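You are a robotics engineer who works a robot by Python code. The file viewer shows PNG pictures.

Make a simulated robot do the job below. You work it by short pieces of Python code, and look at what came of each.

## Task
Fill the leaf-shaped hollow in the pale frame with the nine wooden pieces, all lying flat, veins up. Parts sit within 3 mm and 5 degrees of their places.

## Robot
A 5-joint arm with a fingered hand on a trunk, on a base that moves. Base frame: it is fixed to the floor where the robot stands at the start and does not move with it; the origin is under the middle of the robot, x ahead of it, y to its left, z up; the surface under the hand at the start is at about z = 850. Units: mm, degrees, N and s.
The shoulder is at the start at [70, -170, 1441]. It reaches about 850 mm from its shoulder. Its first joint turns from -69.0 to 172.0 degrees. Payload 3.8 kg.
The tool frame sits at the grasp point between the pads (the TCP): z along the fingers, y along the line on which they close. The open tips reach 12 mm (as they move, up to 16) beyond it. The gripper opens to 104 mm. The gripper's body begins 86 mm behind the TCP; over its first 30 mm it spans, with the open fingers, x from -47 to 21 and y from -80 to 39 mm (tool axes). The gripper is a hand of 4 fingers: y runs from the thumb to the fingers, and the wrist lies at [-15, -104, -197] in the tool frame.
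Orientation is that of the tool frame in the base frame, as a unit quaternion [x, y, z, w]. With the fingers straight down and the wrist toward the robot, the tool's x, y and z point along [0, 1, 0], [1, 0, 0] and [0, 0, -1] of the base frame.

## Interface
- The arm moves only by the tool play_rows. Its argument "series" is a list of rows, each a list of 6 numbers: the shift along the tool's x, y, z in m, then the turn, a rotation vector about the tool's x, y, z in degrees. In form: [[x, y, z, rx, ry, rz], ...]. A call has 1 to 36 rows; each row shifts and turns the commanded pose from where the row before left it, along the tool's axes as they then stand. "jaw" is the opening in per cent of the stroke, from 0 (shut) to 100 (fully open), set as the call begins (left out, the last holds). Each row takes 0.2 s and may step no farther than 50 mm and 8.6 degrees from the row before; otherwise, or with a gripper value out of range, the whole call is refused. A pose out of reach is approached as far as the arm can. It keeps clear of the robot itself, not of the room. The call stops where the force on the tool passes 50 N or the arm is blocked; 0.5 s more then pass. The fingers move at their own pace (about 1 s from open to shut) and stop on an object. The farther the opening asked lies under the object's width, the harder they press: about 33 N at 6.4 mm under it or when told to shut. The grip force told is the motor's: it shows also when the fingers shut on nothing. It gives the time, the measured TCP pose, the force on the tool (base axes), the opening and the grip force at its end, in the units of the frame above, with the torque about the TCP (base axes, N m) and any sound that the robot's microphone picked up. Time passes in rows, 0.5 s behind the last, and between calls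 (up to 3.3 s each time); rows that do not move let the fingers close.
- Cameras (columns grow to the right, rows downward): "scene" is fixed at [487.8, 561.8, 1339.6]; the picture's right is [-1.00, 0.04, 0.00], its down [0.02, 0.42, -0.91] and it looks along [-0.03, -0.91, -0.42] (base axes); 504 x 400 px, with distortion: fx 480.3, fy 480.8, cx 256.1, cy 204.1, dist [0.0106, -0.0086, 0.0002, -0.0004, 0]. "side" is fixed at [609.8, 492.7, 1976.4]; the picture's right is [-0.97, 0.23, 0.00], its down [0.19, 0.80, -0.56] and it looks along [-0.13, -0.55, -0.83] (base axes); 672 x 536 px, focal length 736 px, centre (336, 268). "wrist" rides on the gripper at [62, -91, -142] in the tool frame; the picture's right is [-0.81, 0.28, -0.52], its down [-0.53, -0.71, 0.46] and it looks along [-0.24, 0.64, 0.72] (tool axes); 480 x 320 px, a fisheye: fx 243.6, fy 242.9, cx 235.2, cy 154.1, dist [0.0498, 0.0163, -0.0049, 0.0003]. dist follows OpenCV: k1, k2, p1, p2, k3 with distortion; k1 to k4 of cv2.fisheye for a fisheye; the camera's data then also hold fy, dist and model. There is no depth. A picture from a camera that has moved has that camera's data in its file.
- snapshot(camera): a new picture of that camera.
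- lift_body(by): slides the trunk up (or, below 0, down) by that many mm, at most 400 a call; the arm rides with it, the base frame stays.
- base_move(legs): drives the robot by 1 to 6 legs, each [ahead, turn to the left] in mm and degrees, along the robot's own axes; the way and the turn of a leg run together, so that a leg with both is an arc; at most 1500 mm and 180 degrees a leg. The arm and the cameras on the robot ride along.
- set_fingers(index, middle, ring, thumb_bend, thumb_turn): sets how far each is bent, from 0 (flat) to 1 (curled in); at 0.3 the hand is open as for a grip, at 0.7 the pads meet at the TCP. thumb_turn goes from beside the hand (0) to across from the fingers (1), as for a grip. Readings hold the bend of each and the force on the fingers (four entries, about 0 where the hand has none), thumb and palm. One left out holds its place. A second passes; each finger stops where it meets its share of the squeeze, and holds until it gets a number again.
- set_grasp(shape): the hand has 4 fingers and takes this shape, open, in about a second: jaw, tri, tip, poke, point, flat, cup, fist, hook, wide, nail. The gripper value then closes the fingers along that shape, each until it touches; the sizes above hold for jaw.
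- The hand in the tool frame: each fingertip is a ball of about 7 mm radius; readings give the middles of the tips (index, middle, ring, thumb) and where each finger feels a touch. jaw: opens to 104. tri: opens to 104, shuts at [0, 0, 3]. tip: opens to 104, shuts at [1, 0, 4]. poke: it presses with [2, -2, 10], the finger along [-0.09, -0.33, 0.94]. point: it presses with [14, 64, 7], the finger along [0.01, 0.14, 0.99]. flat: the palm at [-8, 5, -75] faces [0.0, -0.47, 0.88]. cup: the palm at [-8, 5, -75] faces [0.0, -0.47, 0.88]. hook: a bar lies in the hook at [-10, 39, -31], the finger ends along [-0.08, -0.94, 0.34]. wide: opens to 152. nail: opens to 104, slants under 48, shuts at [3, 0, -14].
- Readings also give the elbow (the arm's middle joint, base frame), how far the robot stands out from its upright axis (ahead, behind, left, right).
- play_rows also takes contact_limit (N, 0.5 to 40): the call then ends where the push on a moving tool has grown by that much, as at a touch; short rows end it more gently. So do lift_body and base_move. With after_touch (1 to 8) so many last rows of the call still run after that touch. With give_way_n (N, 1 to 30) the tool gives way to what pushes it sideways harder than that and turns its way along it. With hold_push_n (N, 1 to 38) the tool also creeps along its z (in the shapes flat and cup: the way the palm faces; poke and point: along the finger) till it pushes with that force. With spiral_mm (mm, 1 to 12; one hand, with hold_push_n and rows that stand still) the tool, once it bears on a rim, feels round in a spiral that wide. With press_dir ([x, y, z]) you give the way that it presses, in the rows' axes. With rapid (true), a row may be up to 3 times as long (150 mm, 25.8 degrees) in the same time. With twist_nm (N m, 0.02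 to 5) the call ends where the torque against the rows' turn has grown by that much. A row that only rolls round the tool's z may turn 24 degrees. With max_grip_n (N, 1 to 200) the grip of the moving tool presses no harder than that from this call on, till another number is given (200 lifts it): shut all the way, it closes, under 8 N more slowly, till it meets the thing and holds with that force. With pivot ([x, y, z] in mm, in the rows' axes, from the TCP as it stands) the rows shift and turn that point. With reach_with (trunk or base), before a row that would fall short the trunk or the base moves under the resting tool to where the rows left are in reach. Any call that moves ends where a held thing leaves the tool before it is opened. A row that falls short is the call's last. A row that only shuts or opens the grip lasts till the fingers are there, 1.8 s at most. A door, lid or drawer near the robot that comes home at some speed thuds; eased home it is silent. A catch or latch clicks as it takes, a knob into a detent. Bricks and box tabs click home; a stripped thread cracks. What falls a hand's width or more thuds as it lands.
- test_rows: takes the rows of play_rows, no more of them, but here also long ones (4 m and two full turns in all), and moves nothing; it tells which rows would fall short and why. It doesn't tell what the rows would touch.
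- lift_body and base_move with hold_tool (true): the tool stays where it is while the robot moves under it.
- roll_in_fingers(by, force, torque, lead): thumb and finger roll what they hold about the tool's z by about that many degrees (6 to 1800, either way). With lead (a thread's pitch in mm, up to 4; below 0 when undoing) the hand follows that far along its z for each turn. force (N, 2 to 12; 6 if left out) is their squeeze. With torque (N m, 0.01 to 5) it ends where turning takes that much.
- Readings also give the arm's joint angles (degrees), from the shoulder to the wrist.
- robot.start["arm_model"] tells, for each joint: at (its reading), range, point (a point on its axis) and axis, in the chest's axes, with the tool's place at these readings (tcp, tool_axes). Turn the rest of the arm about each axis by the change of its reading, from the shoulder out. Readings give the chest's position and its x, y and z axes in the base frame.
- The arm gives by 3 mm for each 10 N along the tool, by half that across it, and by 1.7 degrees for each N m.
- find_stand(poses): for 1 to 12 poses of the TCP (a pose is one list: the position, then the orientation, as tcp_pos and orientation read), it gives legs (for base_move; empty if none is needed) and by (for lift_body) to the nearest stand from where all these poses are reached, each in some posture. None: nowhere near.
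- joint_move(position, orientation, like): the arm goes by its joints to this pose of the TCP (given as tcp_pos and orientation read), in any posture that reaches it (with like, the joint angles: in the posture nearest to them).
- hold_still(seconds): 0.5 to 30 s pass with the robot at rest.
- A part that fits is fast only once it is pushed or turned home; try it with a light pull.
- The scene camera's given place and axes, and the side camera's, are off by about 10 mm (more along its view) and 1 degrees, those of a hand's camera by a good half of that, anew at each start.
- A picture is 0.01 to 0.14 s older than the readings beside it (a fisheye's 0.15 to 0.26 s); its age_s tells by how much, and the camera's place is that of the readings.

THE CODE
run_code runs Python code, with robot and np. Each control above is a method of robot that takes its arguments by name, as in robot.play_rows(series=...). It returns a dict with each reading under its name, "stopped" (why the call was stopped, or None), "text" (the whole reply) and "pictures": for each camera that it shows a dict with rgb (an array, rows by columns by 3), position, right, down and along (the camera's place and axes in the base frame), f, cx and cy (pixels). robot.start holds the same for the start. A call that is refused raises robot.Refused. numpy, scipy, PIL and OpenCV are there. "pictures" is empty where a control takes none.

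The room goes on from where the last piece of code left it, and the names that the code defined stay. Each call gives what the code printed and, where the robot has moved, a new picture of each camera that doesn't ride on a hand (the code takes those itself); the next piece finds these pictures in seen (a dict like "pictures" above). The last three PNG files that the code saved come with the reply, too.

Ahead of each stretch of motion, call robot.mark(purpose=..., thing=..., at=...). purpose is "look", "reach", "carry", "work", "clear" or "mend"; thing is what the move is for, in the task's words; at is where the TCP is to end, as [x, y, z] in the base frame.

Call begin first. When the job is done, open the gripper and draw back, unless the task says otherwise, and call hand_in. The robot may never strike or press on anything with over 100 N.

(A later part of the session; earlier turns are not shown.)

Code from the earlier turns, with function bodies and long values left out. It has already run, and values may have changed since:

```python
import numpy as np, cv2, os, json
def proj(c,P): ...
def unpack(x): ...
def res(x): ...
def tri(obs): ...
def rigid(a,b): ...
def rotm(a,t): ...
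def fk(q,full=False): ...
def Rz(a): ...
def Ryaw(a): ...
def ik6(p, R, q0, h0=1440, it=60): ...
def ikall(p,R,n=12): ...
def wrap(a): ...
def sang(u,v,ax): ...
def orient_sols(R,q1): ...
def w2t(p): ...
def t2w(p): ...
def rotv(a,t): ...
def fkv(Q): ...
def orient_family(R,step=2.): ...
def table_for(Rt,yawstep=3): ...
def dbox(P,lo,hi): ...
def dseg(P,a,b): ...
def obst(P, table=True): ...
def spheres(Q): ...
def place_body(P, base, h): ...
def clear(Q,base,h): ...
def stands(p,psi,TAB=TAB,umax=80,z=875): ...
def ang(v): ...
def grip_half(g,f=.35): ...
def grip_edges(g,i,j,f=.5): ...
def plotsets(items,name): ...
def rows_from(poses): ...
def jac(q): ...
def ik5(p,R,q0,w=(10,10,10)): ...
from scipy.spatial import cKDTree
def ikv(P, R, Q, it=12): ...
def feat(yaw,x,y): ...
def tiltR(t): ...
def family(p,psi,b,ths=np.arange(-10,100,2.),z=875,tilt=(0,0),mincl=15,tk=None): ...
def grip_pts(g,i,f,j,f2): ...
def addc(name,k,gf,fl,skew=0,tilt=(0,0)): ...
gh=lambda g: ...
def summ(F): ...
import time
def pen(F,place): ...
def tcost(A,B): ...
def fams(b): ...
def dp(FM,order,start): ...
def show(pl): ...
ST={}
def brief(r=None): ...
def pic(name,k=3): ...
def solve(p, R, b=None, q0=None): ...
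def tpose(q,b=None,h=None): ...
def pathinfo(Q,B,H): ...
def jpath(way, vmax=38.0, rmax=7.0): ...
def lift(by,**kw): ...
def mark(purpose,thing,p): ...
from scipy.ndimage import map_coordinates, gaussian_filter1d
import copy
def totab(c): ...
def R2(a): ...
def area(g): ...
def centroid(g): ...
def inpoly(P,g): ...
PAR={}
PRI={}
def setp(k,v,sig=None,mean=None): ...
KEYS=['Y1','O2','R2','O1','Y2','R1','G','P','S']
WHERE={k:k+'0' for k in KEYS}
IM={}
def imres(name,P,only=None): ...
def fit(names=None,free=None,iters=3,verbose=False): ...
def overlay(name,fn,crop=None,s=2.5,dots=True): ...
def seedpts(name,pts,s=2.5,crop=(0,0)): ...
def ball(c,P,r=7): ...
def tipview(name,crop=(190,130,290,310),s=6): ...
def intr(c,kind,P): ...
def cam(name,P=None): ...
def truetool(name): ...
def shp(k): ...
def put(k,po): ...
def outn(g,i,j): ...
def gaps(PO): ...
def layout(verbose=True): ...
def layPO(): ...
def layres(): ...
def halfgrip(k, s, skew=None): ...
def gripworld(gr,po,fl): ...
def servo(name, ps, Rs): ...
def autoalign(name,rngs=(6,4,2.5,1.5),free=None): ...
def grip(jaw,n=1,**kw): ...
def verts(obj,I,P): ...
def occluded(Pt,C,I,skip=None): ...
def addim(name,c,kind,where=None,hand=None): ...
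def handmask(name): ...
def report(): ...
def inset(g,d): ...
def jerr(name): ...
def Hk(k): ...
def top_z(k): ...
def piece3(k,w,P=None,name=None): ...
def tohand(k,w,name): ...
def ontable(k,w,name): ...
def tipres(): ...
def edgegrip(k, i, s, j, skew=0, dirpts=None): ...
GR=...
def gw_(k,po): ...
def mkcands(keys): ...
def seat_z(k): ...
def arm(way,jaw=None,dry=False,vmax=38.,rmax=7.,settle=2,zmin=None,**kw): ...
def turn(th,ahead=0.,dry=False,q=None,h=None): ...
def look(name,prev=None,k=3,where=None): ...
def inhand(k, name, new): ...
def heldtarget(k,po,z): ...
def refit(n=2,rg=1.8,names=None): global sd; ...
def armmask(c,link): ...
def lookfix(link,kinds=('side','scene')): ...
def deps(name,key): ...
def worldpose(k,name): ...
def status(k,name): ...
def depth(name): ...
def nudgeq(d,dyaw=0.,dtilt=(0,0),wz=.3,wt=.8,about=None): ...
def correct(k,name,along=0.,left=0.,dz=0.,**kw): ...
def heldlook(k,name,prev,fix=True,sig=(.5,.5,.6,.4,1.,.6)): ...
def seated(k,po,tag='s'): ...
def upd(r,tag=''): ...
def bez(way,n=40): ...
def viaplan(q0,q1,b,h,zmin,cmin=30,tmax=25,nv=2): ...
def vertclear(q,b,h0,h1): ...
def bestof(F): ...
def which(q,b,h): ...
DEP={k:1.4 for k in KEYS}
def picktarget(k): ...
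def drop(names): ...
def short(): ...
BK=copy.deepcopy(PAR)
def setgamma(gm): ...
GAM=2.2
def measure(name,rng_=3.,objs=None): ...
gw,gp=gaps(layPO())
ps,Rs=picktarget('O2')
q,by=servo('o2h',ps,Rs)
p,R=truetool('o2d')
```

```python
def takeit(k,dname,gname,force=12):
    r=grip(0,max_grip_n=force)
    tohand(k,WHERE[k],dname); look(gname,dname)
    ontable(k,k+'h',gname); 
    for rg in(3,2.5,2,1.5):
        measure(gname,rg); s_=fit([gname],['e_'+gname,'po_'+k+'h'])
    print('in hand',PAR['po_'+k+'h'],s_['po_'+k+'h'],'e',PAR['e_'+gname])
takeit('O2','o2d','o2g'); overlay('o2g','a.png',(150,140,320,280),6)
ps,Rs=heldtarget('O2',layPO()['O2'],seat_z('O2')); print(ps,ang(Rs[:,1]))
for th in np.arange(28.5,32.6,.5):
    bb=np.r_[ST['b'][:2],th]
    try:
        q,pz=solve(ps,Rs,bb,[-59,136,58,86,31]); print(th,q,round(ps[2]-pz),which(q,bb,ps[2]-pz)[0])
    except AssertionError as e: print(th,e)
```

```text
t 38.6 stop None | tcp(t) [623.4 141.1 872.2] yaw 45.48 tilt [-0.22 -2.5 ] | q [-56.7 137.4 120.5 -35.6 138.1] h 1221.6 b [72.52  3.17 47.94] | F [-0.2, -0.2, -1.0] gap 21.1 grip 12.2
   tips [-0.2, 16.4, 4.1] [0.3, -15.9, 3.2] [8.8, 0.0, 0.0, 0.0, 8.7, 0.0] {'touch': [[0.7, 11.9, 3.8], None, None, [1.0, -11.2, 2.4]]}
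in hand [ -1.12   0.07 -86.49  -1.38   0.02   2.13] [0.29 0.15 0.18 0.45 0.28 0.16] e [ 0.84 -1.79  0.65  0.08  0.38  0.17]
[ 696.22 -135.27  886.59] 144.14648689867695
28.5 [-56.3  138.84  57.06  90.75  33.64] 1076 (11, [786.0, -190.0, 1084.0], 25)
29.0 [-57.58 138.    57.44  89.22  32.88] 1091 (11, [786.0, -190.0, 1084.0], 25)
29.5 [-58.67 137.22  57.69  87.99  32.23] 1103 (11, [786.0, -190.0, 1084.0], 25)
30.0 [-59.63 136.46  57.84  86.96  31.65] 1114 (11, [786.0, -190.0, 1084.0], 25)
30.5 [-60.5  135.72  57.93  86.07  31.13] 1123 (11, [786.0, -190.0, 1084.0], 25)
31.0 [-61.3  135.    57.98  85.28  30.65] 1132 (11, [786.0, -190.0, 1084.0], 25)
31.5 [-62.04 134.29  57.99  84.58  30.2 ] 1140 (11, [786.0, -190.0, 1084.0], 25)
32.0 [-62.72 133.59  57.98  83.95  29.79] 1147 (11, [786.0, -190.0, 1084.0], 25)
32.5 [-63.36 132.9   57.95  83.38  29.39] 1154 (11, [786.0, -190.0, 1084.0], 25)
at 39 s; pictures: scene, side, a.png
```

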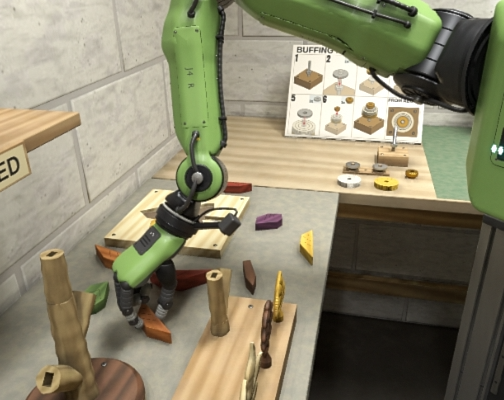

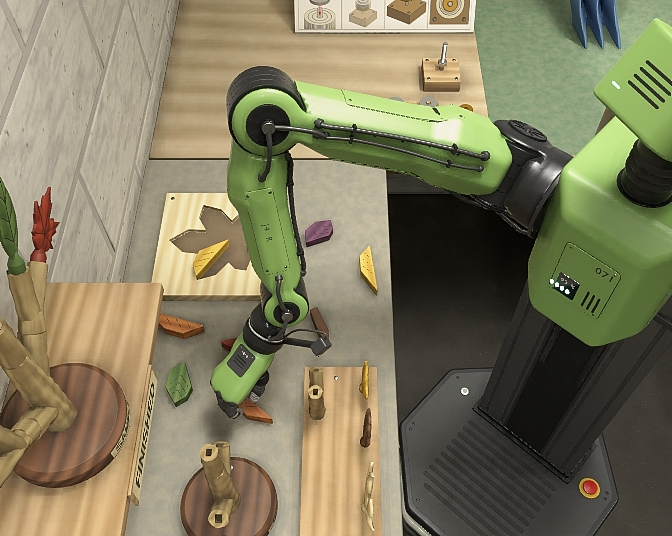

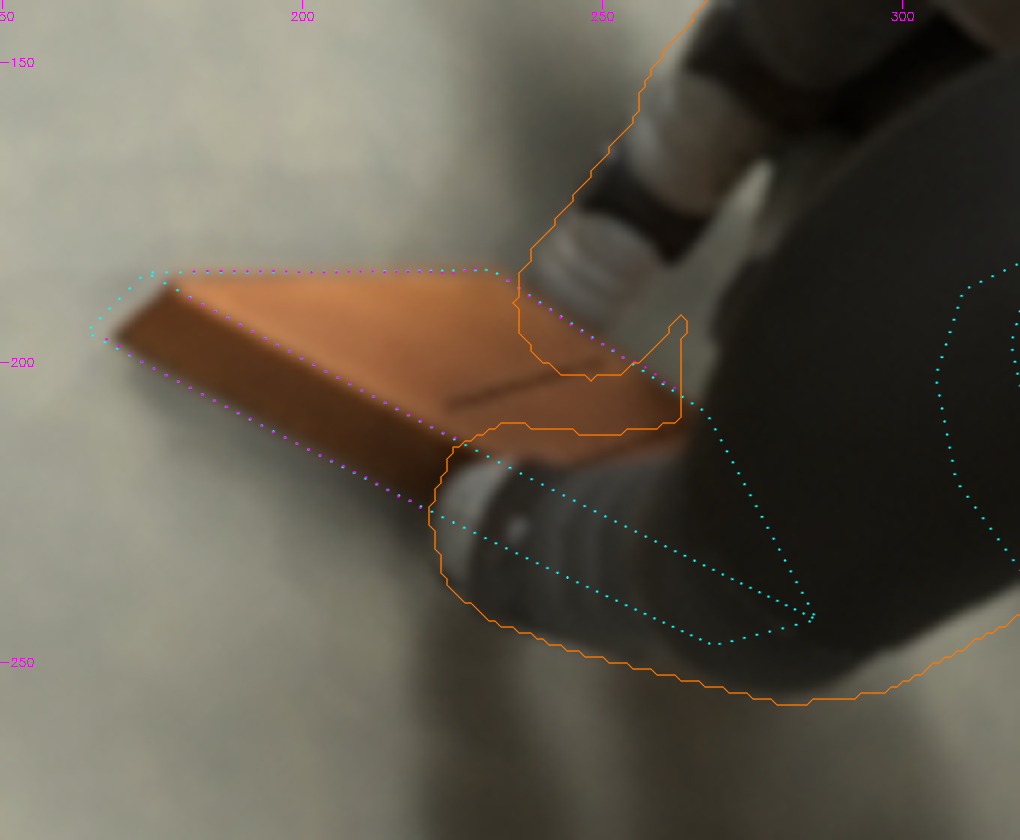

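```python
_measure=measure
def measure(name,rng_=3.,objs=None):
    _measure(name,rng_,objs); I=IM[name]
    for o in list(I['obs']):
        if o in KEYS:
            a,b_,t,m,nr,w,ty=I['obs'][o]; g=shp(o); n=len(g); sharp=[0] if o in 'GPS' else [0,3]; P=g[a%n]+t[:,None]*(g[b_%n]-g[a%n])
            ok=np.min([np.linalg.norm(P-g[s],axis=1) for s in sharp],0)>(3.5 if o not in 'GP' else 1)
            if ok.any(): I['obs'][o]=[x[ok] for x in I['obs'][o]]
            else: del I['obs'][o]
def obst(P,table=True):
    d=[866-P[...,0], dbox(P,(706,95,1148),(900,900,1170)), dbox(P,(698,205,1105),(712,400,1170)), dbox(P,(730,250,1170),(900,900,1450)), dbox(P,(800,135,1040),(900,165,1150)), dbox(P,(740,135,1100),(900,165,1150)),
       dseg(P,(637,320,860),(637,294,1075))-22, dseg(P,(640,300,940),(640,258,1002))-14, dseg(P,(510,167,860),(510,167,978))-15, dseg(P,(510,160,910),(510,122,958))-11,
       dbox(P,(420,90,850),(450,400,965)), dbox(P,(405,70,850),(530,500,875)), dbox(P,(200,-700,850),(380,-440,900)), dbox(P,(210,-700,850),(290,-620,955)), dbox(P,(140,-950,850),(590,-820,1130)),
       dbox(P,(-400,-950,850),(60,-700,1200)), P[...,1]+940]
    if table: d+= [dbox(P,(380,-1000,800),(900,1000,872)), dbox(P,(-1500,-1000,800),(900,-415,852))]
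    return np.min(d,0)
bb=np.r_[ST['b'][:2],30.]; q,pz=solve(ps,Rs,bb,[-59,136,58,86,31]); hp=ps[2]-pz
print('arm first'); way=viaplan(ST['q'],q,ST['b'],ST['h'],915,tmax=20); turn(30,dry=True,q=q)
print('lift, turn, arm'); turn(30,dry=True,h=ST['h']+35); way2=viaplan(ST['q'],q,bb,ST['h']+35,915,tmax=20); print(vertclear(q,bb,ST['h']+35,hp))
```

```text
arm first
  via: clear -7 z 873..994 tilt 5 length 209 (direct 167) rows 20
turn -17.9: clearance -7, tcp [709.  64. 994.] [ 696. -135.  994.]
lift, turn, arm
turn -17.9: clearance 40, tcp [622. 138. 908.] [637. -38. 908.]
  via: clear 25 z 908..1029 tilt 10 length 188 (direct 167) rows 19
25.395358672749126
at 39 s; pictures: none, as the robot has not moved
```

```python
def placepose(k,along=0,left=0,up=0):
    po=layPO()[k]; po[:2]+=R2(po[2])@[along,left]; return heldtarget(k,po,seat_z(k)+up)
mark('carry','small orange piece',ps)
lift(35); assert ST['r']['finger_gap']>15
turn(30); heldlook('O2','o2c',None,fix=False,sig=(1,1,1.5,.6,2,1.5))
ps,Rs=placepose('O2',-1,3.); q,pz=solve(ps,Rs,None,[-59,136,58,86,31]); hp=ps[2]-pz; print(q,hp)
way=viaplan(ST['q'],q,ST['b'],ST['h'],915,tmax=20)
arm(way,zmin=900); heldlook('O2','o2t',None,sig=(.6,.6,1,.5,1.5,1)); print(PAR['e_o2t'])
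overlay('o2t','a.png')
```

```text
t 39.4 stop None | tcp(t) [622.7 138.8 908.8] yaw 45.54 tilt [-0.17 -2.4 ] | q [-56.5 137.2 120.5 -35.6 137.8] h 1256.6 b [72.21  3.26 47.93] | F [-0.4, -0.5, 0.9] gap 19.1 grip 11.6
turn -17.9: clearance 40, tcp [622. 138. 908.] [637. -37. 908.]
t 41.1 stop None | tcp(t) [636.4 -37.8 907.2] yaw 27.37 tilt [-0.38 -2.33] | q [-56.4 137.2 120.6 -35.5 137.8] h 1256.6 b [72.3   3.7  29.81] | F [0.1, -0.5, -0.6] gap 19.1 grip 12.1
o2c n 455 med px 0.14 e [ 1.63  0.08  0.95 -0.2   0.   -0.11]
in hand [ -0.66   0.04 -87.89  -1.35  -0.26  -0.03] sd [0.3  0.15 0.51 0.46 0.38 0.99]
O2 off place: along 51.08 left 100.93 turn -118.31 | underside over rim [11.9 13.6 15.2 16.3]
   wall {1: [97.5, 66.3], 2: [67.0, 40.2]} neighbours {('Y1', 'O2'): [160.5, 75.2]}
[-61.87 138.08  56.39  88.32  31.39] 1120.2017123787307
  via: clear 22 z 908..1023 tilt 11 length 183 (direct 160) rows 20
arm: 20 rows, clearance 22, tcp z 908..1023, tilt max 11, end [ 693.5 -134.8 1023. ]
t 45.6 stop None | tcp(t) [ 694.  -133.8 1023. ] yaw 145.67 tilt [-0.07 -0.15] | q [-61.7 138.2  56.3  88.3  31.3] h 1256.6 b [72.69  3.4  29.82] | F [0.4, -0.7, 0.2] gap 19.1 grip 11.8
   q err [ 0.17  0.12 -0.09 -0.02 -0.09]
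o2t n 525 med px 0.13 e [-0.23  1.19 -0.75  0.27 -0.08 -0.22]
in hand [ -0.67  -0.53 -87.44  -0.55  -1.8    0.87] sd [0.15 0.15 0.28 0.22 0.42 0.54]
O2 off place: along 2.56 left 2.16 turn 0.34 | underside over rim [130.9 130.  129.7 130.1]
   wall {1: [-1.4, -2.0], 2: [-2.8, -2.3]} neighbours {('Y1', 'O2'): [3.8, 4.1]}
[-0.2   1.14 -0.72  0.29 -0.08 -0.22]
at 46 s; pictures: scene, side, a.png
```

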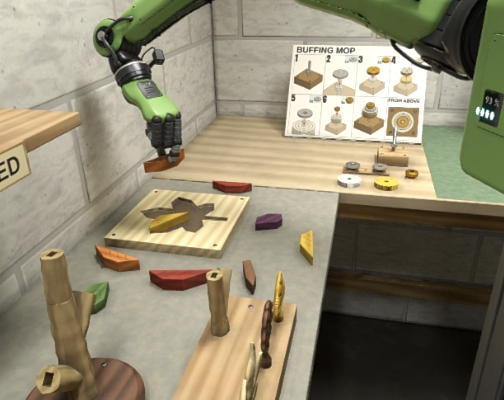

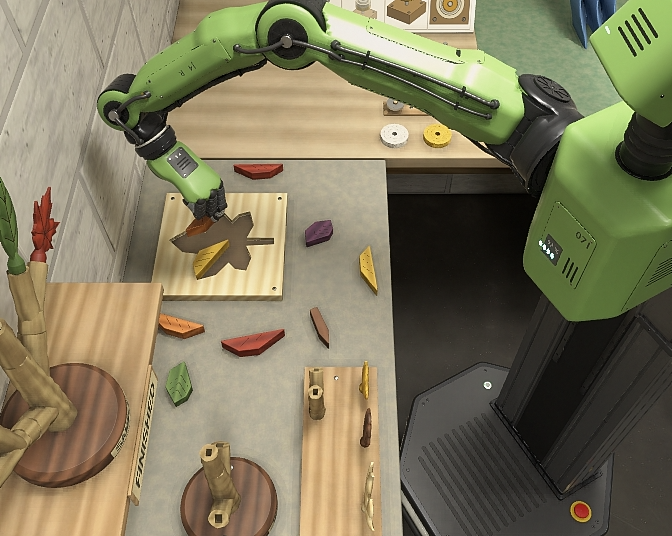

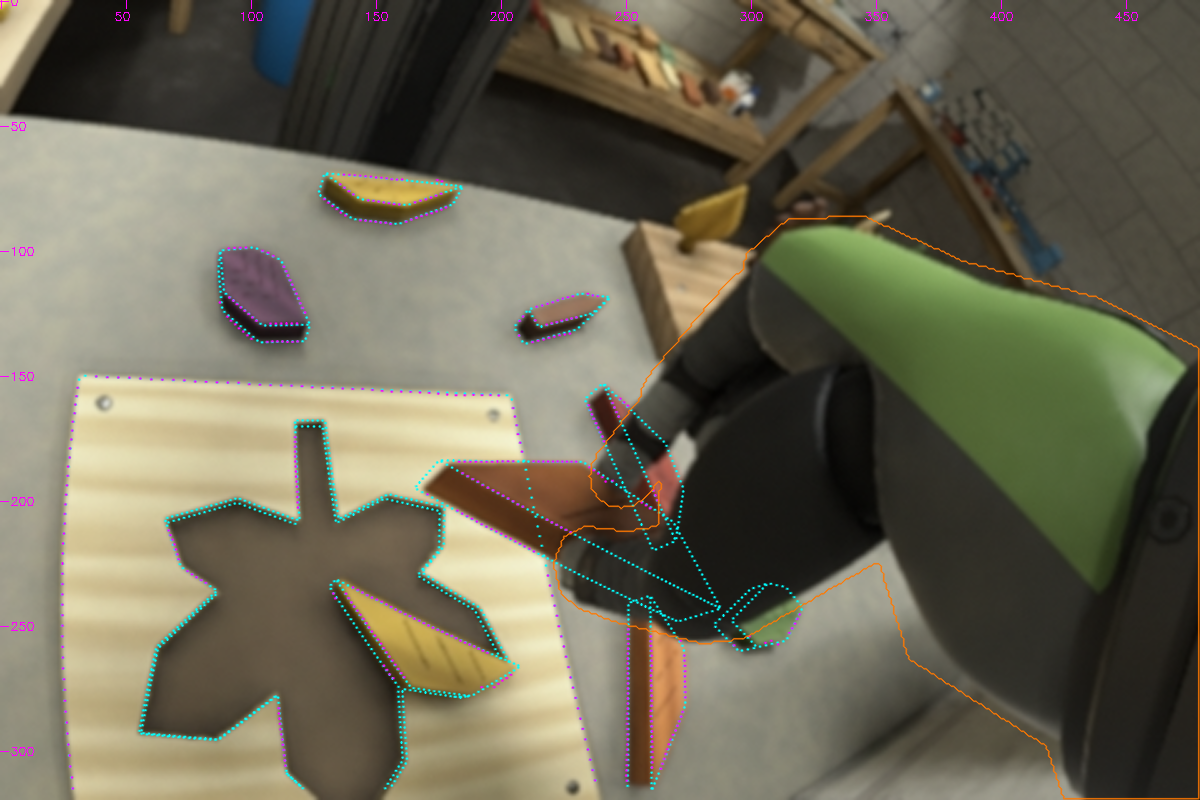

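```python
po,zb=worldpose('O2','o2t'); lift(-(zb.mean()-16))
heldlook('O2','o2p1',None); overlay('o2p1','a.png'); overlay('o2p1_side','b.png',(170,190,290,300),8); overlay('o2p1_scene','c.png',(110,160,230,260),8)
```

```text
t 47.5 stop None | tcp(t) [ 694.7 -134.1  909.2] yaw 145.67 tilt [ 0.04 -0.11] | q [-61.9 138.2  56.6  87.9  31.4] h 1141.6 b [72.19  3.85 29.82] | F [0.0, 0.0, 0.3] gap 19.2 grip 11.6
o2p1 n 697 med px 0.12 e [ 0.38  0.98  0.78  0.21  0.12 -0.08]
in hand [ -1.1   -0.22 -87.95  -0.2   -1.95   0.64] sd [0.12 0.17 0.25 0.19 0.41 0.42]
O2 off place: along 2.50 left 1.69 turn -0.00 | underside over rim [18.  17.  16.8 17.2]
   wall {1: [-1.0, -1.4], 2: [-2.3, -1.6]} neighbours {('Y1', 'O2'): [3.6, 3.4]}
at 48 s; pictures: scene, side, a.png, b.png, c.png
```

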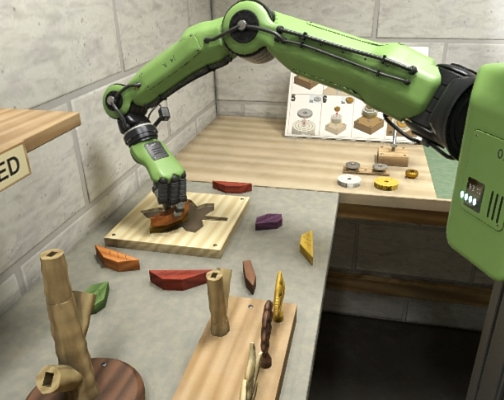

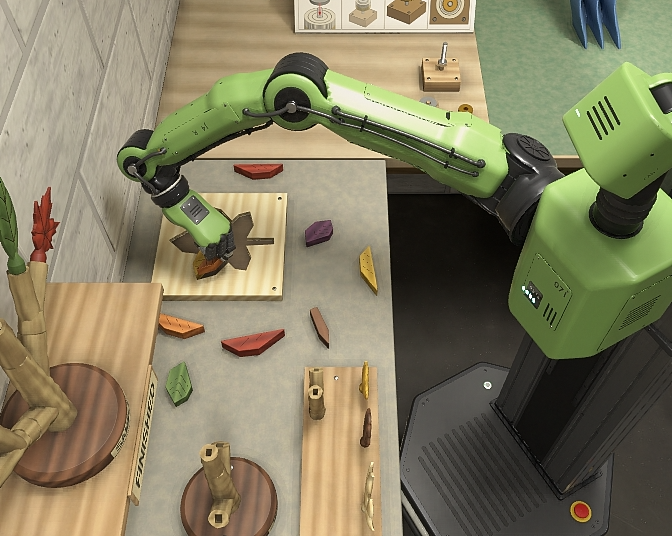

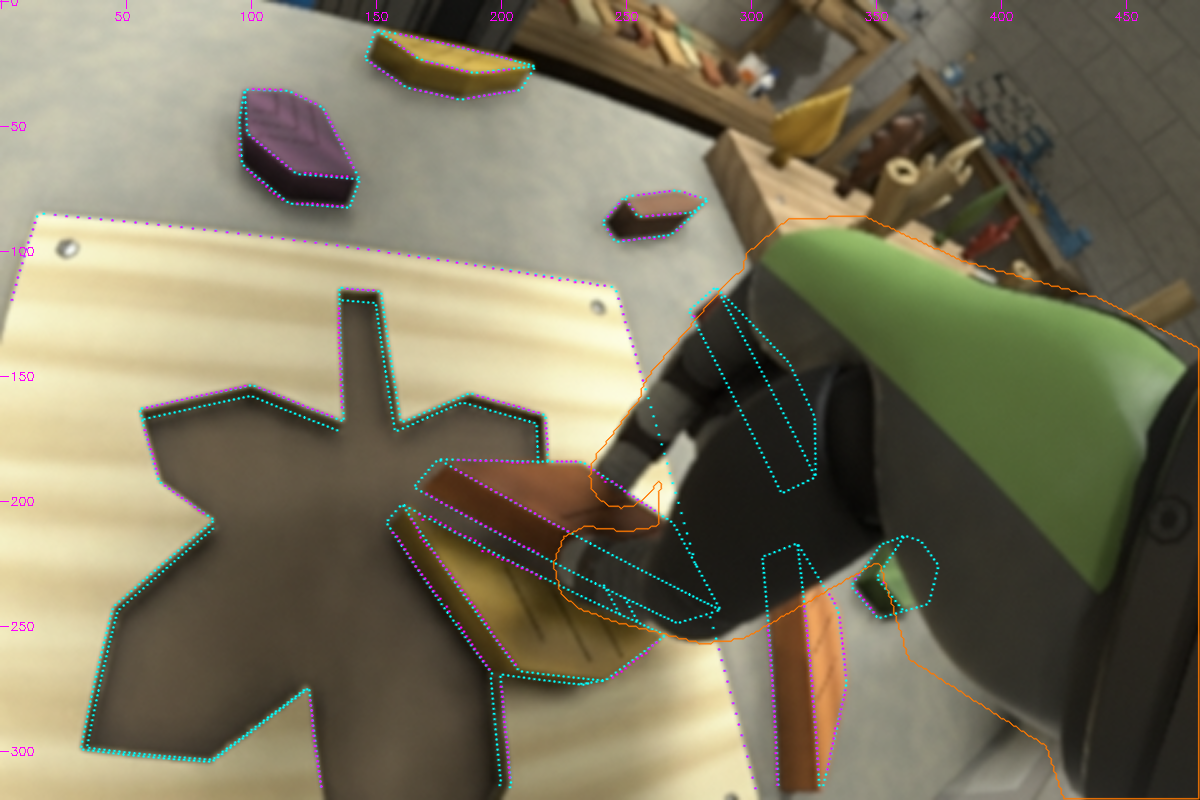

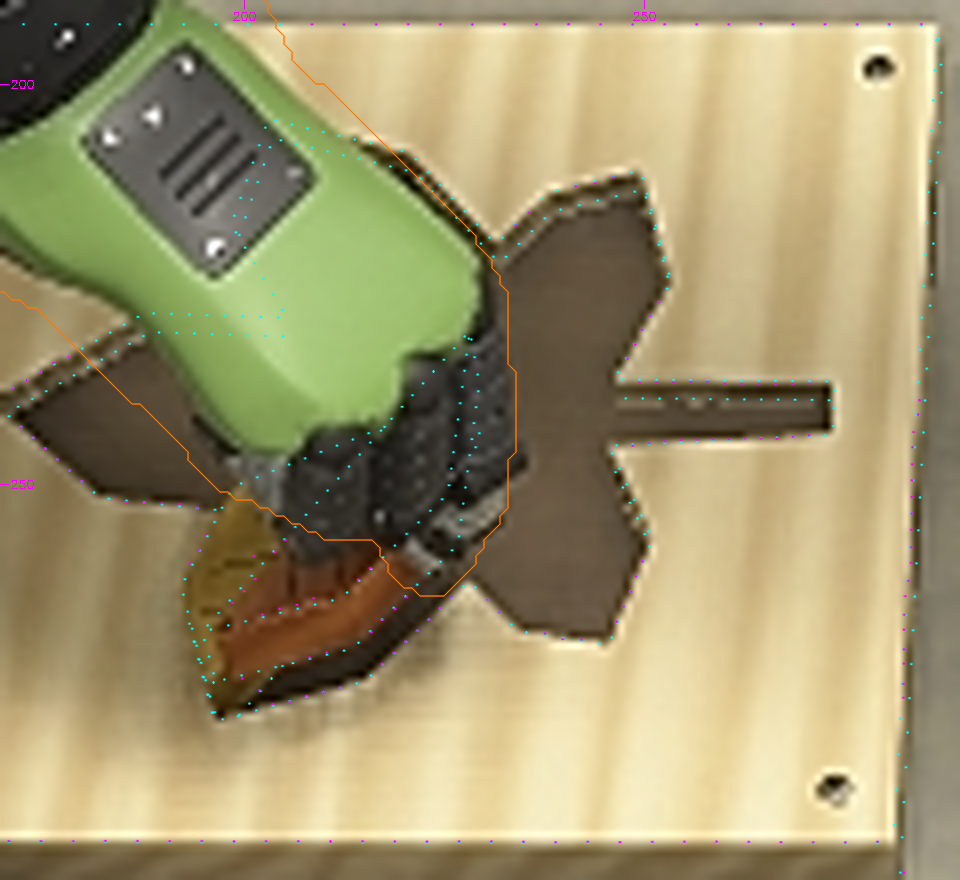

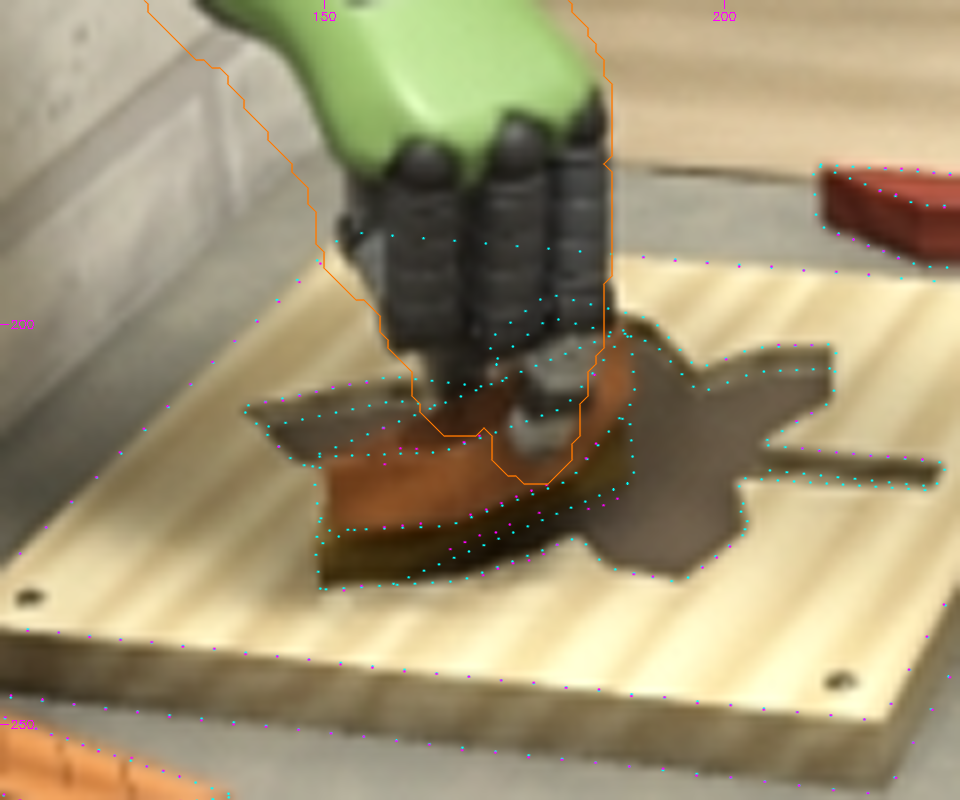

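```python
drop(['y1h' ][:0]+['y1p0','o2c','start'])
t0=time.time(); refit(2,1.8); print(time.time()-t0); short(); print(PAR['po_O2h'],PAR['po_o2t_h'],PAR['po_o2p1_h'])
status('Y1','o2p1'); status('O2','o2p1')
for n in ('o2p1','o2t','o2p1_side','o2p1_scene'):
    r=imres(n,PAR); print(n,{o:{(int(a),int(b_)):round(float(np.median((r[o]/IM[n]['obs'][o][5])[(IM[n]['obs'][o][0]==a)&(IM[n]['obs'][o][1]==b_)]))*.35,2) for a,b_ in set(zip(IM[n]['obs'][o][0],IM[n]['obs'][o][1]))} for o in r if o in('Y1','O2')})
overlay('o2p1','a.png',(140,160,300,290),7)
```

```text
n 12388 median |r| px 0.084
45.01487946510315
zt [851.54] Hf [19.87] D [6.9] tb [-0.17] gaps [0.71 1.22] 0.13 cw [-2.2  -2.    4.58 -0.7   0.47  0.48] [ 0.2   0.01 -0.77  0.02  0.26] {'Y1': 18.6, 'O2': 20.3, 'R2': 23.6, 'O1': 22.3, 'Y2': 19.8, 'R1': 20.0, 'G': 17.2, 'P': 17.5, 'S': 22.1}
[ -0.83   0.11 -86.3   -1.82   0.09   2.19] [ -0.44  -0.49 -87.19  -1.01  -1.55   1.29] [ -0.83  -0.23 -87.69  -0.62  -1.75   0.9 ]
Y1 off place: along 1.17 left -0.45 turn 0.42 | underside over rim [-6.9 -6.9 -6.9 -6.9]
   wall {1: [-0.2, 0.2], 2: [-0.3, -0.1]} neighbours {}
O2 off place: along 2.23 left 1.63 turn 0.61 | underside over rim [18.8 17.7 17.3 17.6]
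   wall {1: [-0.9, -1.5], 2: [-2.2, -2.1]} neighbours {('Y1', 'O2'): [3.3, 3.6]}
o2p1 {'O2': {(0, 1): 0.02, (7, 4): 0.26, (1, 2): 0.09, (3, 0): 0.01}, 'Y1': {(0, 1): -0.05, (4, 5): 0.25, (2, 3): -0.14, (3, 0): 0.3}}
o2t {'O2': {(0, 1): -0.04, (7, 4): 0.11, (1, 2): 0.35, (3, 0): 0.08}, 'Y1': {(0, 1): 0.11, (4, 5): -0.02, (2, 3): -0.67, (3, 0): 0.06}}
o2p1_side {'O2': {(1, 2): 0.04, (3, 0): 0.32, (2, 3): 0.27, (6, 7): -0.04, (5, 6): -0.25}, 'Y1': {(2, 3): -0.77, (1, 2): -0.2}}
o2p1_scene {'O2': {(0, 1): -0.39, (1, 2): 0.14, (3, 0): -0.67, (2, 3): 0.39, (6, 7): 0.07, (4, 5): 0.15, (5, 6): 0.15}, 'Y1': {(7, 4): -0.12}}
at 48 s; pictures: a.png
```

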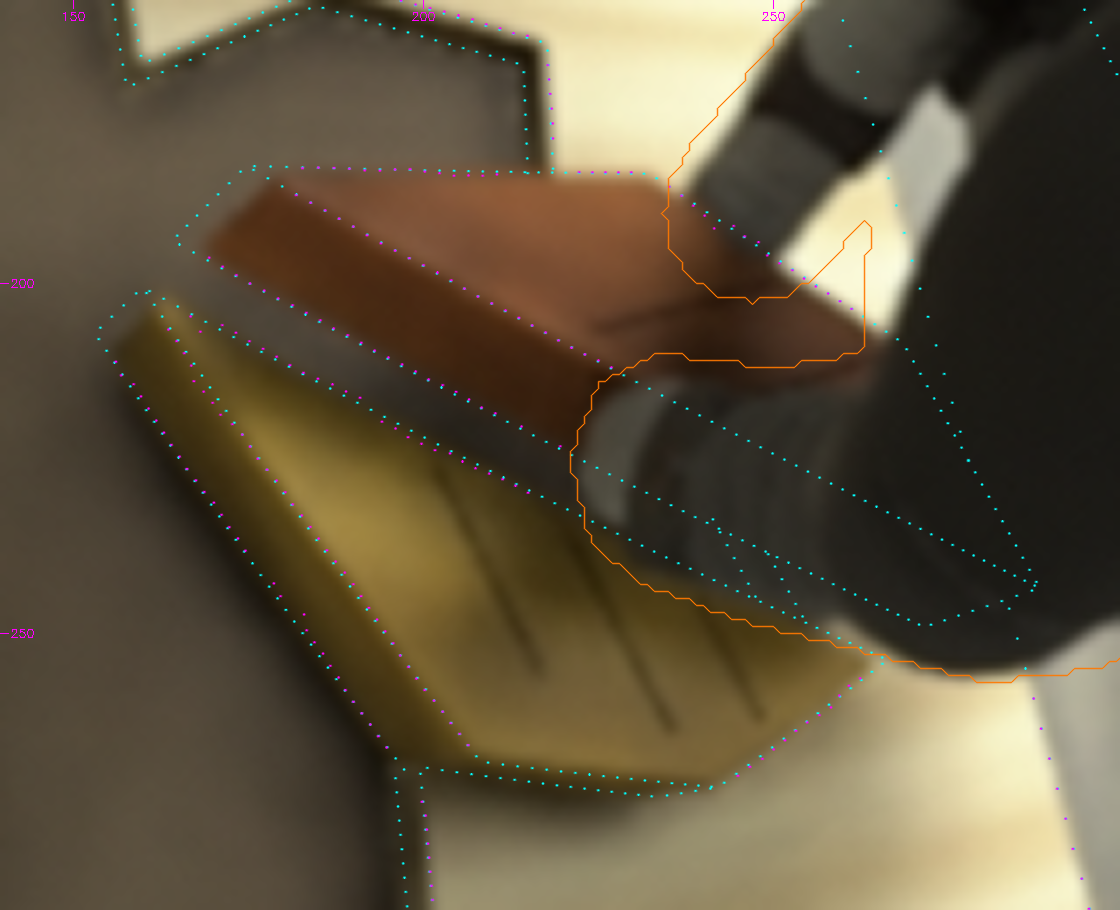

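```python
PAR['tb'][0]=0; PRI['tb']=(np.zeros(1),np.array([1e-3])); PAR['D'][0]=7.0; PRI['D']=(np.array([7.]),np.array([.1]))
q=correct('O2','o2p1',along=-1.3,left=-.7,dz=-15,wz=1)
r=arm([q],vmax=12,contact_limit=3); print(r.get('mean force'))
heldlook('O2','o2p2',None); overlay('o2p2','a.png',(140,160,300,290),7)
```

```text
nudge [ -0.11  -4.11 -15.01] [-0.43 -0.64 -0.59] dq [-1.22 -0.49  0.61 -2.36 -0.48]
arm: 4 rows, clearance 22, tcp z 893..908, tilt max 1, end [ 693.3 -138.6  892.9]
t 48.9 stop None | tcp(t) [ 695.  -137.6  894.5] yaw 145.16 tilt [ 0.4  -0.09] | q [-62.7 137.8  56.6  86.9  31. ] h 1141.6 b [72.35  3.83 29.82] | F [-0.9, -0.7, -1.2] gap 18.9 grip 12.2
   q err [ 0.39  0.21 -0.4   0.94  0.09]
[-0.05, -0.05, 0.26]
o2p2 n 671 med px 0.13 e [-0.72  0.74  0.15  0.2   0.14  0.07]
in hand [ -1.17  -0.65 -86.34  -0.56  -2.06   0.36] sd [0.14 0.19 0.3  0.23 0.58 0.47]
O2 off place: along -0.97 left -0.99 turn 1.57 | underside over rim [3.4 2.4 2.3 3. ]
   wall {1: [2.2, 1.0], 2: [1.7, 1.2]} neighbours {('Y1', 'O2'): [-0.2, 1.8]}
at 49 s; pictures: scene, side, a.png
```

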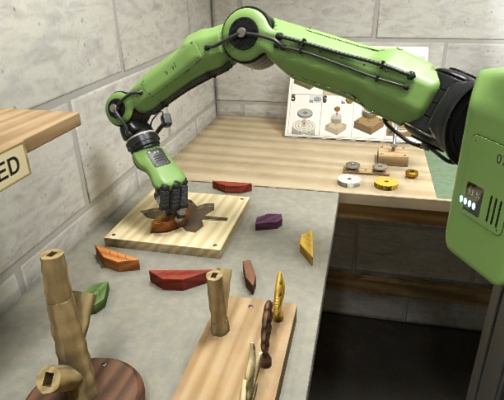

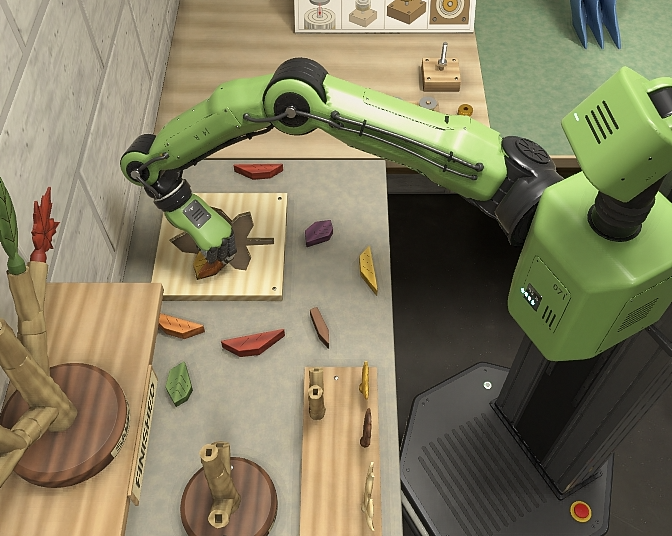

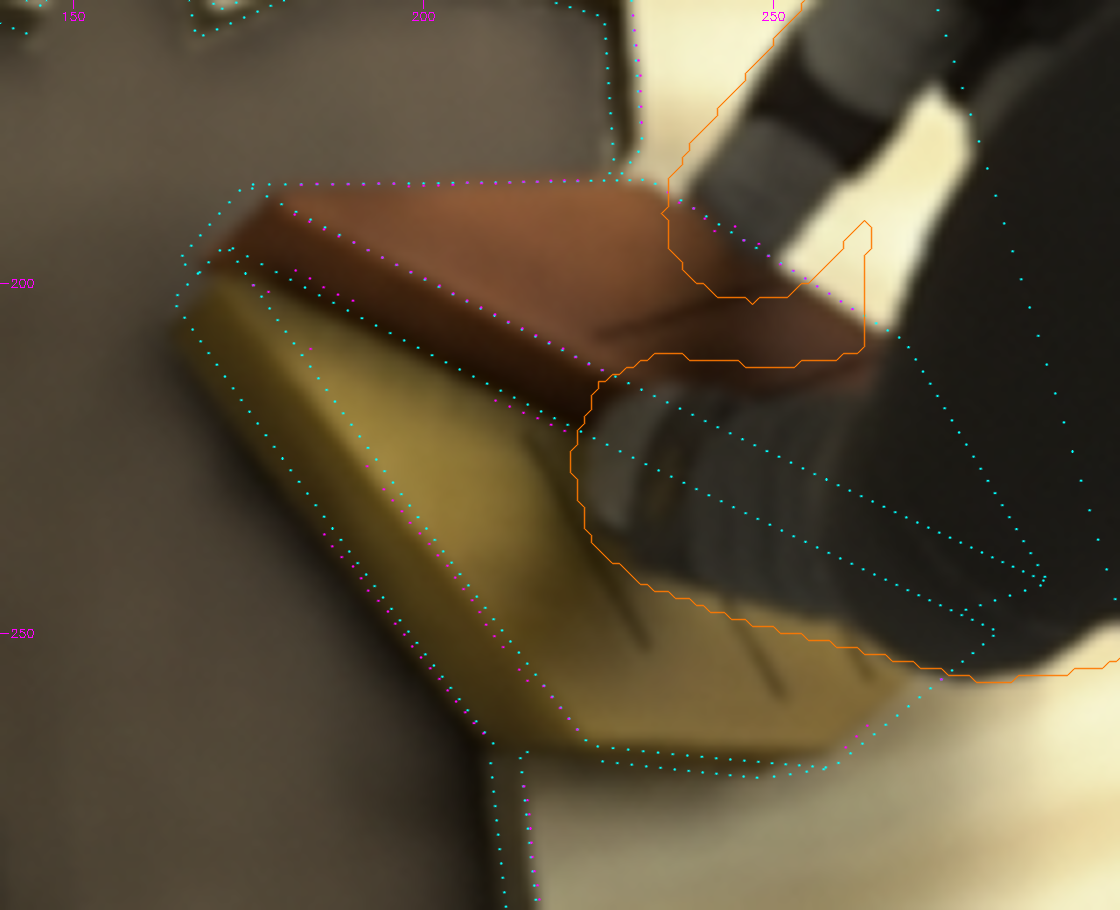

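```python
def moved(k,name,dof6=False,sig=1.5):
    old=PAR['po_'+WHERE[k]].copy(); w=f'{k}_{name}_s'; setp('po_'+w,old,[sig,sig,sig]+([.5,2,2] if dof6 else [1e-3]*3)); WHERE[k]=w
    for n in IM:
        if n==name or IM[n].get('link')==name: IM[n]['where'][k]=w
    return 'po_'+w
def grpfit(name,free,rgs=(3,2.5,2,1.5)):
    grp=[n for n in IM if n==name or IM[n].get('link')==name]
    for rg in rgs:
        for n in grp: measure(n,rg)
        s_=fit(grp,['e_'+name]+free)
    return s_
f=moved('Y1','o2p2',True); s_=grpfit('o2p2',[f,'po_'+WHERE['O2']]); print(PAR[f],s_[f],PAR['po_'+WHERE['O2']])
status('Y1','o2p2'); status('O2','o2p2'); overlay('o2p2','a.png',(140,160,300,290),7)
```

```text
[ 719.37 -143.05   62.03   -0.35    0.66    1.84] [0.19 0.2  0.36 0.43 0.72 0.74] [ -1.17  -0.65 -86.32  -0.55  -2.08   0.39]
Y1 off place: along 0.72 left -0.40 turn 3.95 | underside over rim [-5.4 -7.5 -8.3 -8.6]
   wall {1: [-0.4, 1.7], 2: [0.6, 2.6]} neighbours {}
O2 off place: along -0.99 left -1.05 turn 1.58 | underside over rim [3.5 2.4 2.3 3. ]
   wall {1: [2.3, 1.1], 2: [1.8, 1.3]} neighbours {('Y1', 'O2'): [3.3, -0.7]}
at 49 s; pictures: a.png
```

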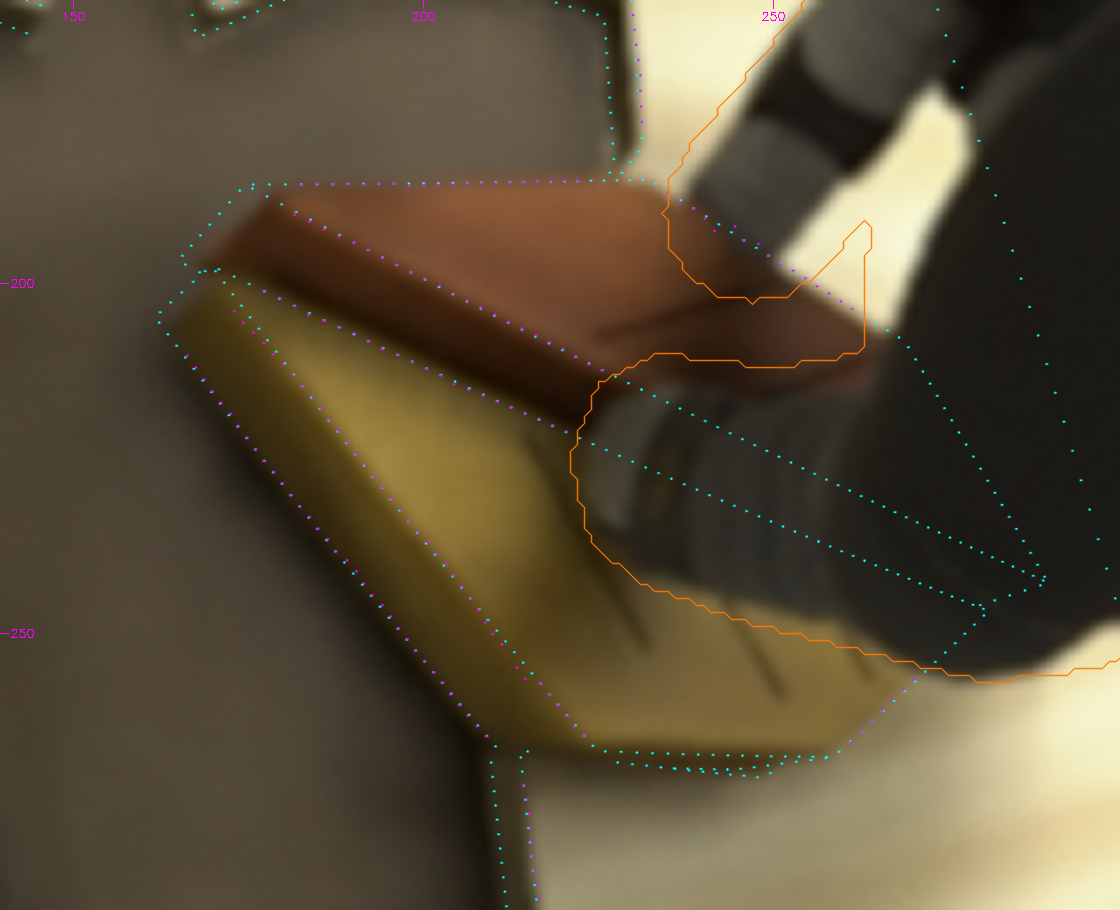

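```python
print(ST['r'].get('touch'),ST['r']['finger forces'])
r=lift(-4,contact_limit=2.0); print(ST['r'].get('touch'),ST['r']['finger forces'])
heldlook('O2','o2p3',None); f=moved('Y1','o2p3',True); s_=grpfit('o2p3',[f,'po_'+WHERE['O2']]); print(PAR[f],PAR['po_'+WHERE['O2']])
status('Y1','o2p3'); status('O2','o2p3'); overlay('o2p3','a.png',(140,160,300,290),7); overlay('o2p3_scene','c.png',(130,180,210,245),12,dots=False)
```

```text
[[0.5, 11.5, 3.6], None, None, [0.5, -10.8, 2.7]] [10.5, 0.1, 0.0, 0.0, 10.4, 0.0]
t 49.9 stop the force on the tool changed by as much as was asked; the commanded pose is now the measured one | tcp(t) [ 695.3 -138.   894.1] yaw 145.16 tilt [ 0.51 -0.05] | q [-62.9 137.8  56.5  86.7  30.9] h 1138.6 b [72.35  3.83 29.82] | F [-0.1, 0.2, 1.1] gap 18.9 grip 12.2
[[0.1, 12.3, 3.9], None, None, [0.2, -11.5, 2.6]] [10.7, 0.0, 0.0, 0.0, 11.0, 0.0]
o2p3 n 700 med px 0.10 e [-0.11  1.2  -0.48  0.14  0.07  0.04]
in hand [ -1.12  -0.66 -86.55  -0.37  -2.49   0.72] sd [0.14 0.18 0.29 0.22 0.57 0.45]
O2 off place: along -1.18 left -0.98 turn 1.36 | underside over rim [2.8 1.2 1.  1.7]
   wall {1: [2.2, 1.1], 2: [1.9, 1.5]} neighbours {('Y1', 'O2'): [3.6, -0.8]}
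[ 719.49 -143.27   61.9    -0.12    1.34    2.1 ] [ -1.12  -0.66 -86.55  -0.37  -2.49   0.72]
Y1 off place: along 0.52 left -0.44 turn 3.83 | underside over rim [-4.8 -7.4 -8.3 -8.4]
   wall {1: [-0.4, 1.7], 2: [0.7, 2.6]} neighbours {}
O2 off place: along -1.19 left -0.97 turn 1.36 | underside over rim [2.8 1.2 1.  1.7]
   wall {1: [2.2, 1.1], 2: [1.9, 1.5]} neighbours {('Y1', 'O2'): [3.7, -0.4]}
at 50 s; pictures: scene, side, a.png, c.png
```

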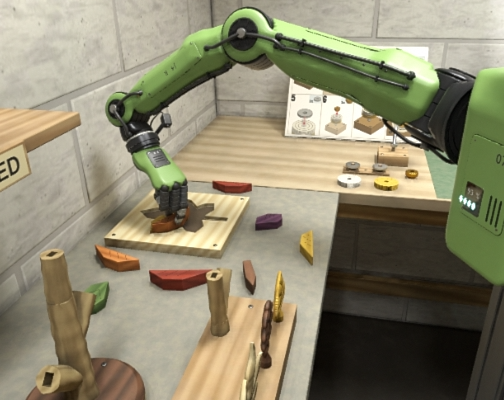

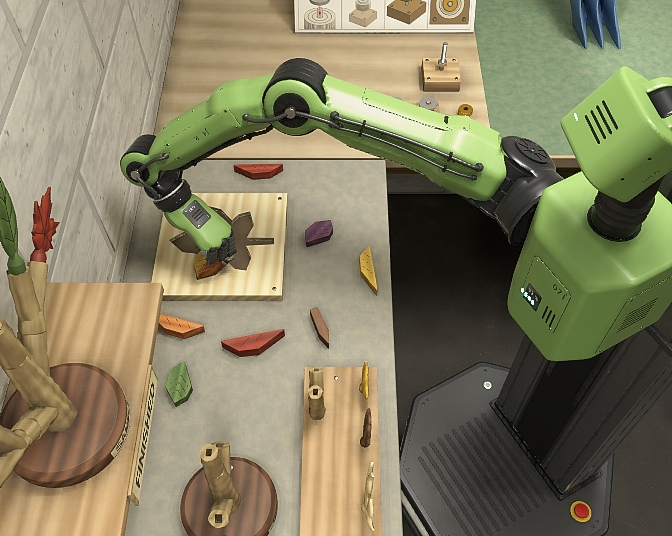

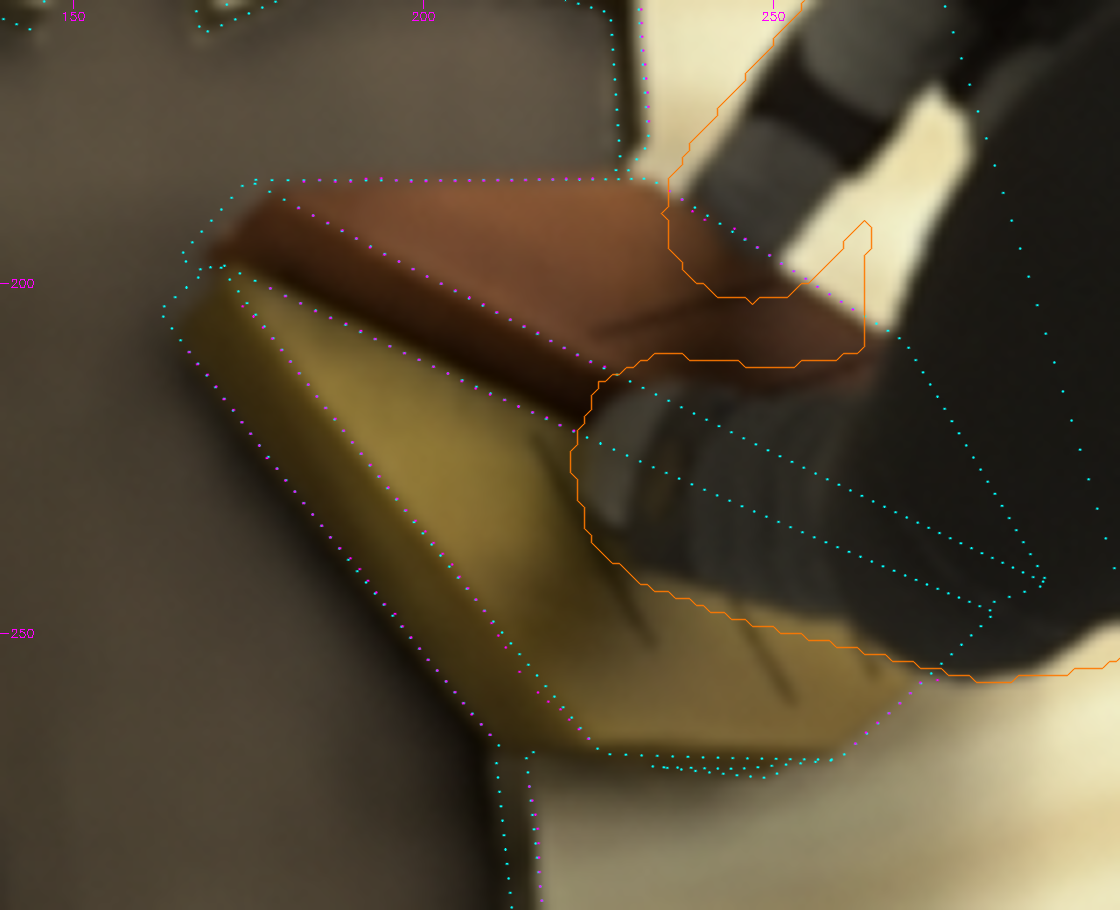

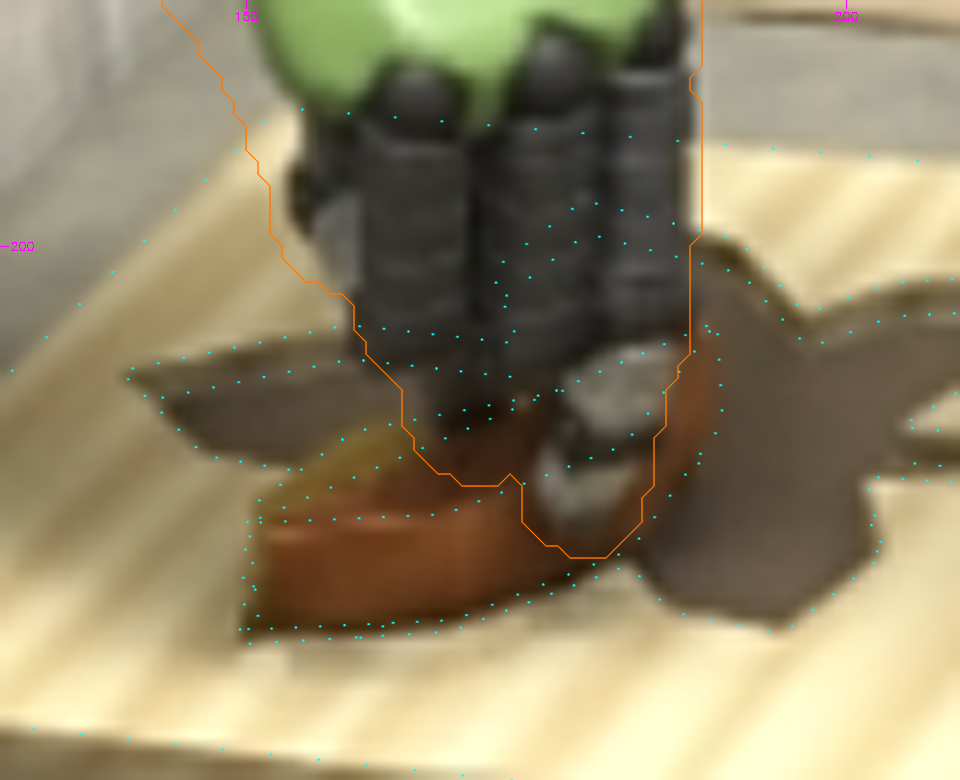

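```python
po,zb=worldpose('O2','o2p3'); p,R=truetool('o2p3')
mark('clear','small orange piece',p+[0,0,30])
r=grip(30,n=2)
seated('O2',po); PRI['po_O2s']=(PAR['po_O2s'].copy(),np.array([2,2,2,4,8,4.]))
look('o2r'); autoalign('o2r',(3,2)); lookfix('o2r'); f=moved('Y1','o2r')
s_=grpfit('o2r',[f,'po_O2s'],(4,3,2.5,2,1.5)); print(PAR['po_O2s'],s_['po_O2s'])
status('Y1','o2r'); status('O2','o2r'); overlay('o2r','a.png',(140,160,300,290),7); overlay('o2r_scene','c.png',(130,180,210,245),12,dots=False)
```

```text
t 51.4 stop None | tcp(t) [ 695.5 -137.8  894.6] yaw 145.16 tilt [ 0.51 -0.05] | q [-62.9 137.8  56.4  86.8  30.9] h 1138.6 b [72.43  3.82 29.82] | F [0.2, 0.3, 2.2] gap 30.4 grip 0.2
   tips [0.3, 22.4, 3.5] [-0.2, -23.7, 2.4] [0.0, 0.0, 0.0, 0.1, 2.0, 0.0] {'touch': [None, None, None, [3.8, -28.0, 11.9]]}
o2r n 685 med px 0.11 e [-0.12  0.81 -1.03  0.17  0.17  0.01]
[ 696.   -138.53   59.67   -0.23   -1.81    1.14] [0.17 0.27 0.49 0.45 0.64 0.91]
Y1 off place: along 0.49 left -0.31 turn 3.83 | underside over rim [-4.8 -7.4 -8.3 -8.4]
   wall {1: [-0.3, 1.8], 2: [0.8, 2.7]} neighbours {('Y1', 'O2'): [3.0, 0.5]}
O2 off place: along -2.98 left -0.93 turn 2.33 | underside over rim [-5.9 -7.4 -8.  -7.9]
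   wall {1: [2.5, 0.8], 2: [2.8, 1.9]} neighbours {('Y1', 'O2'): [2.8, 0.4]}
at 51 s; pictures: scene, side, a.png, c.png
```

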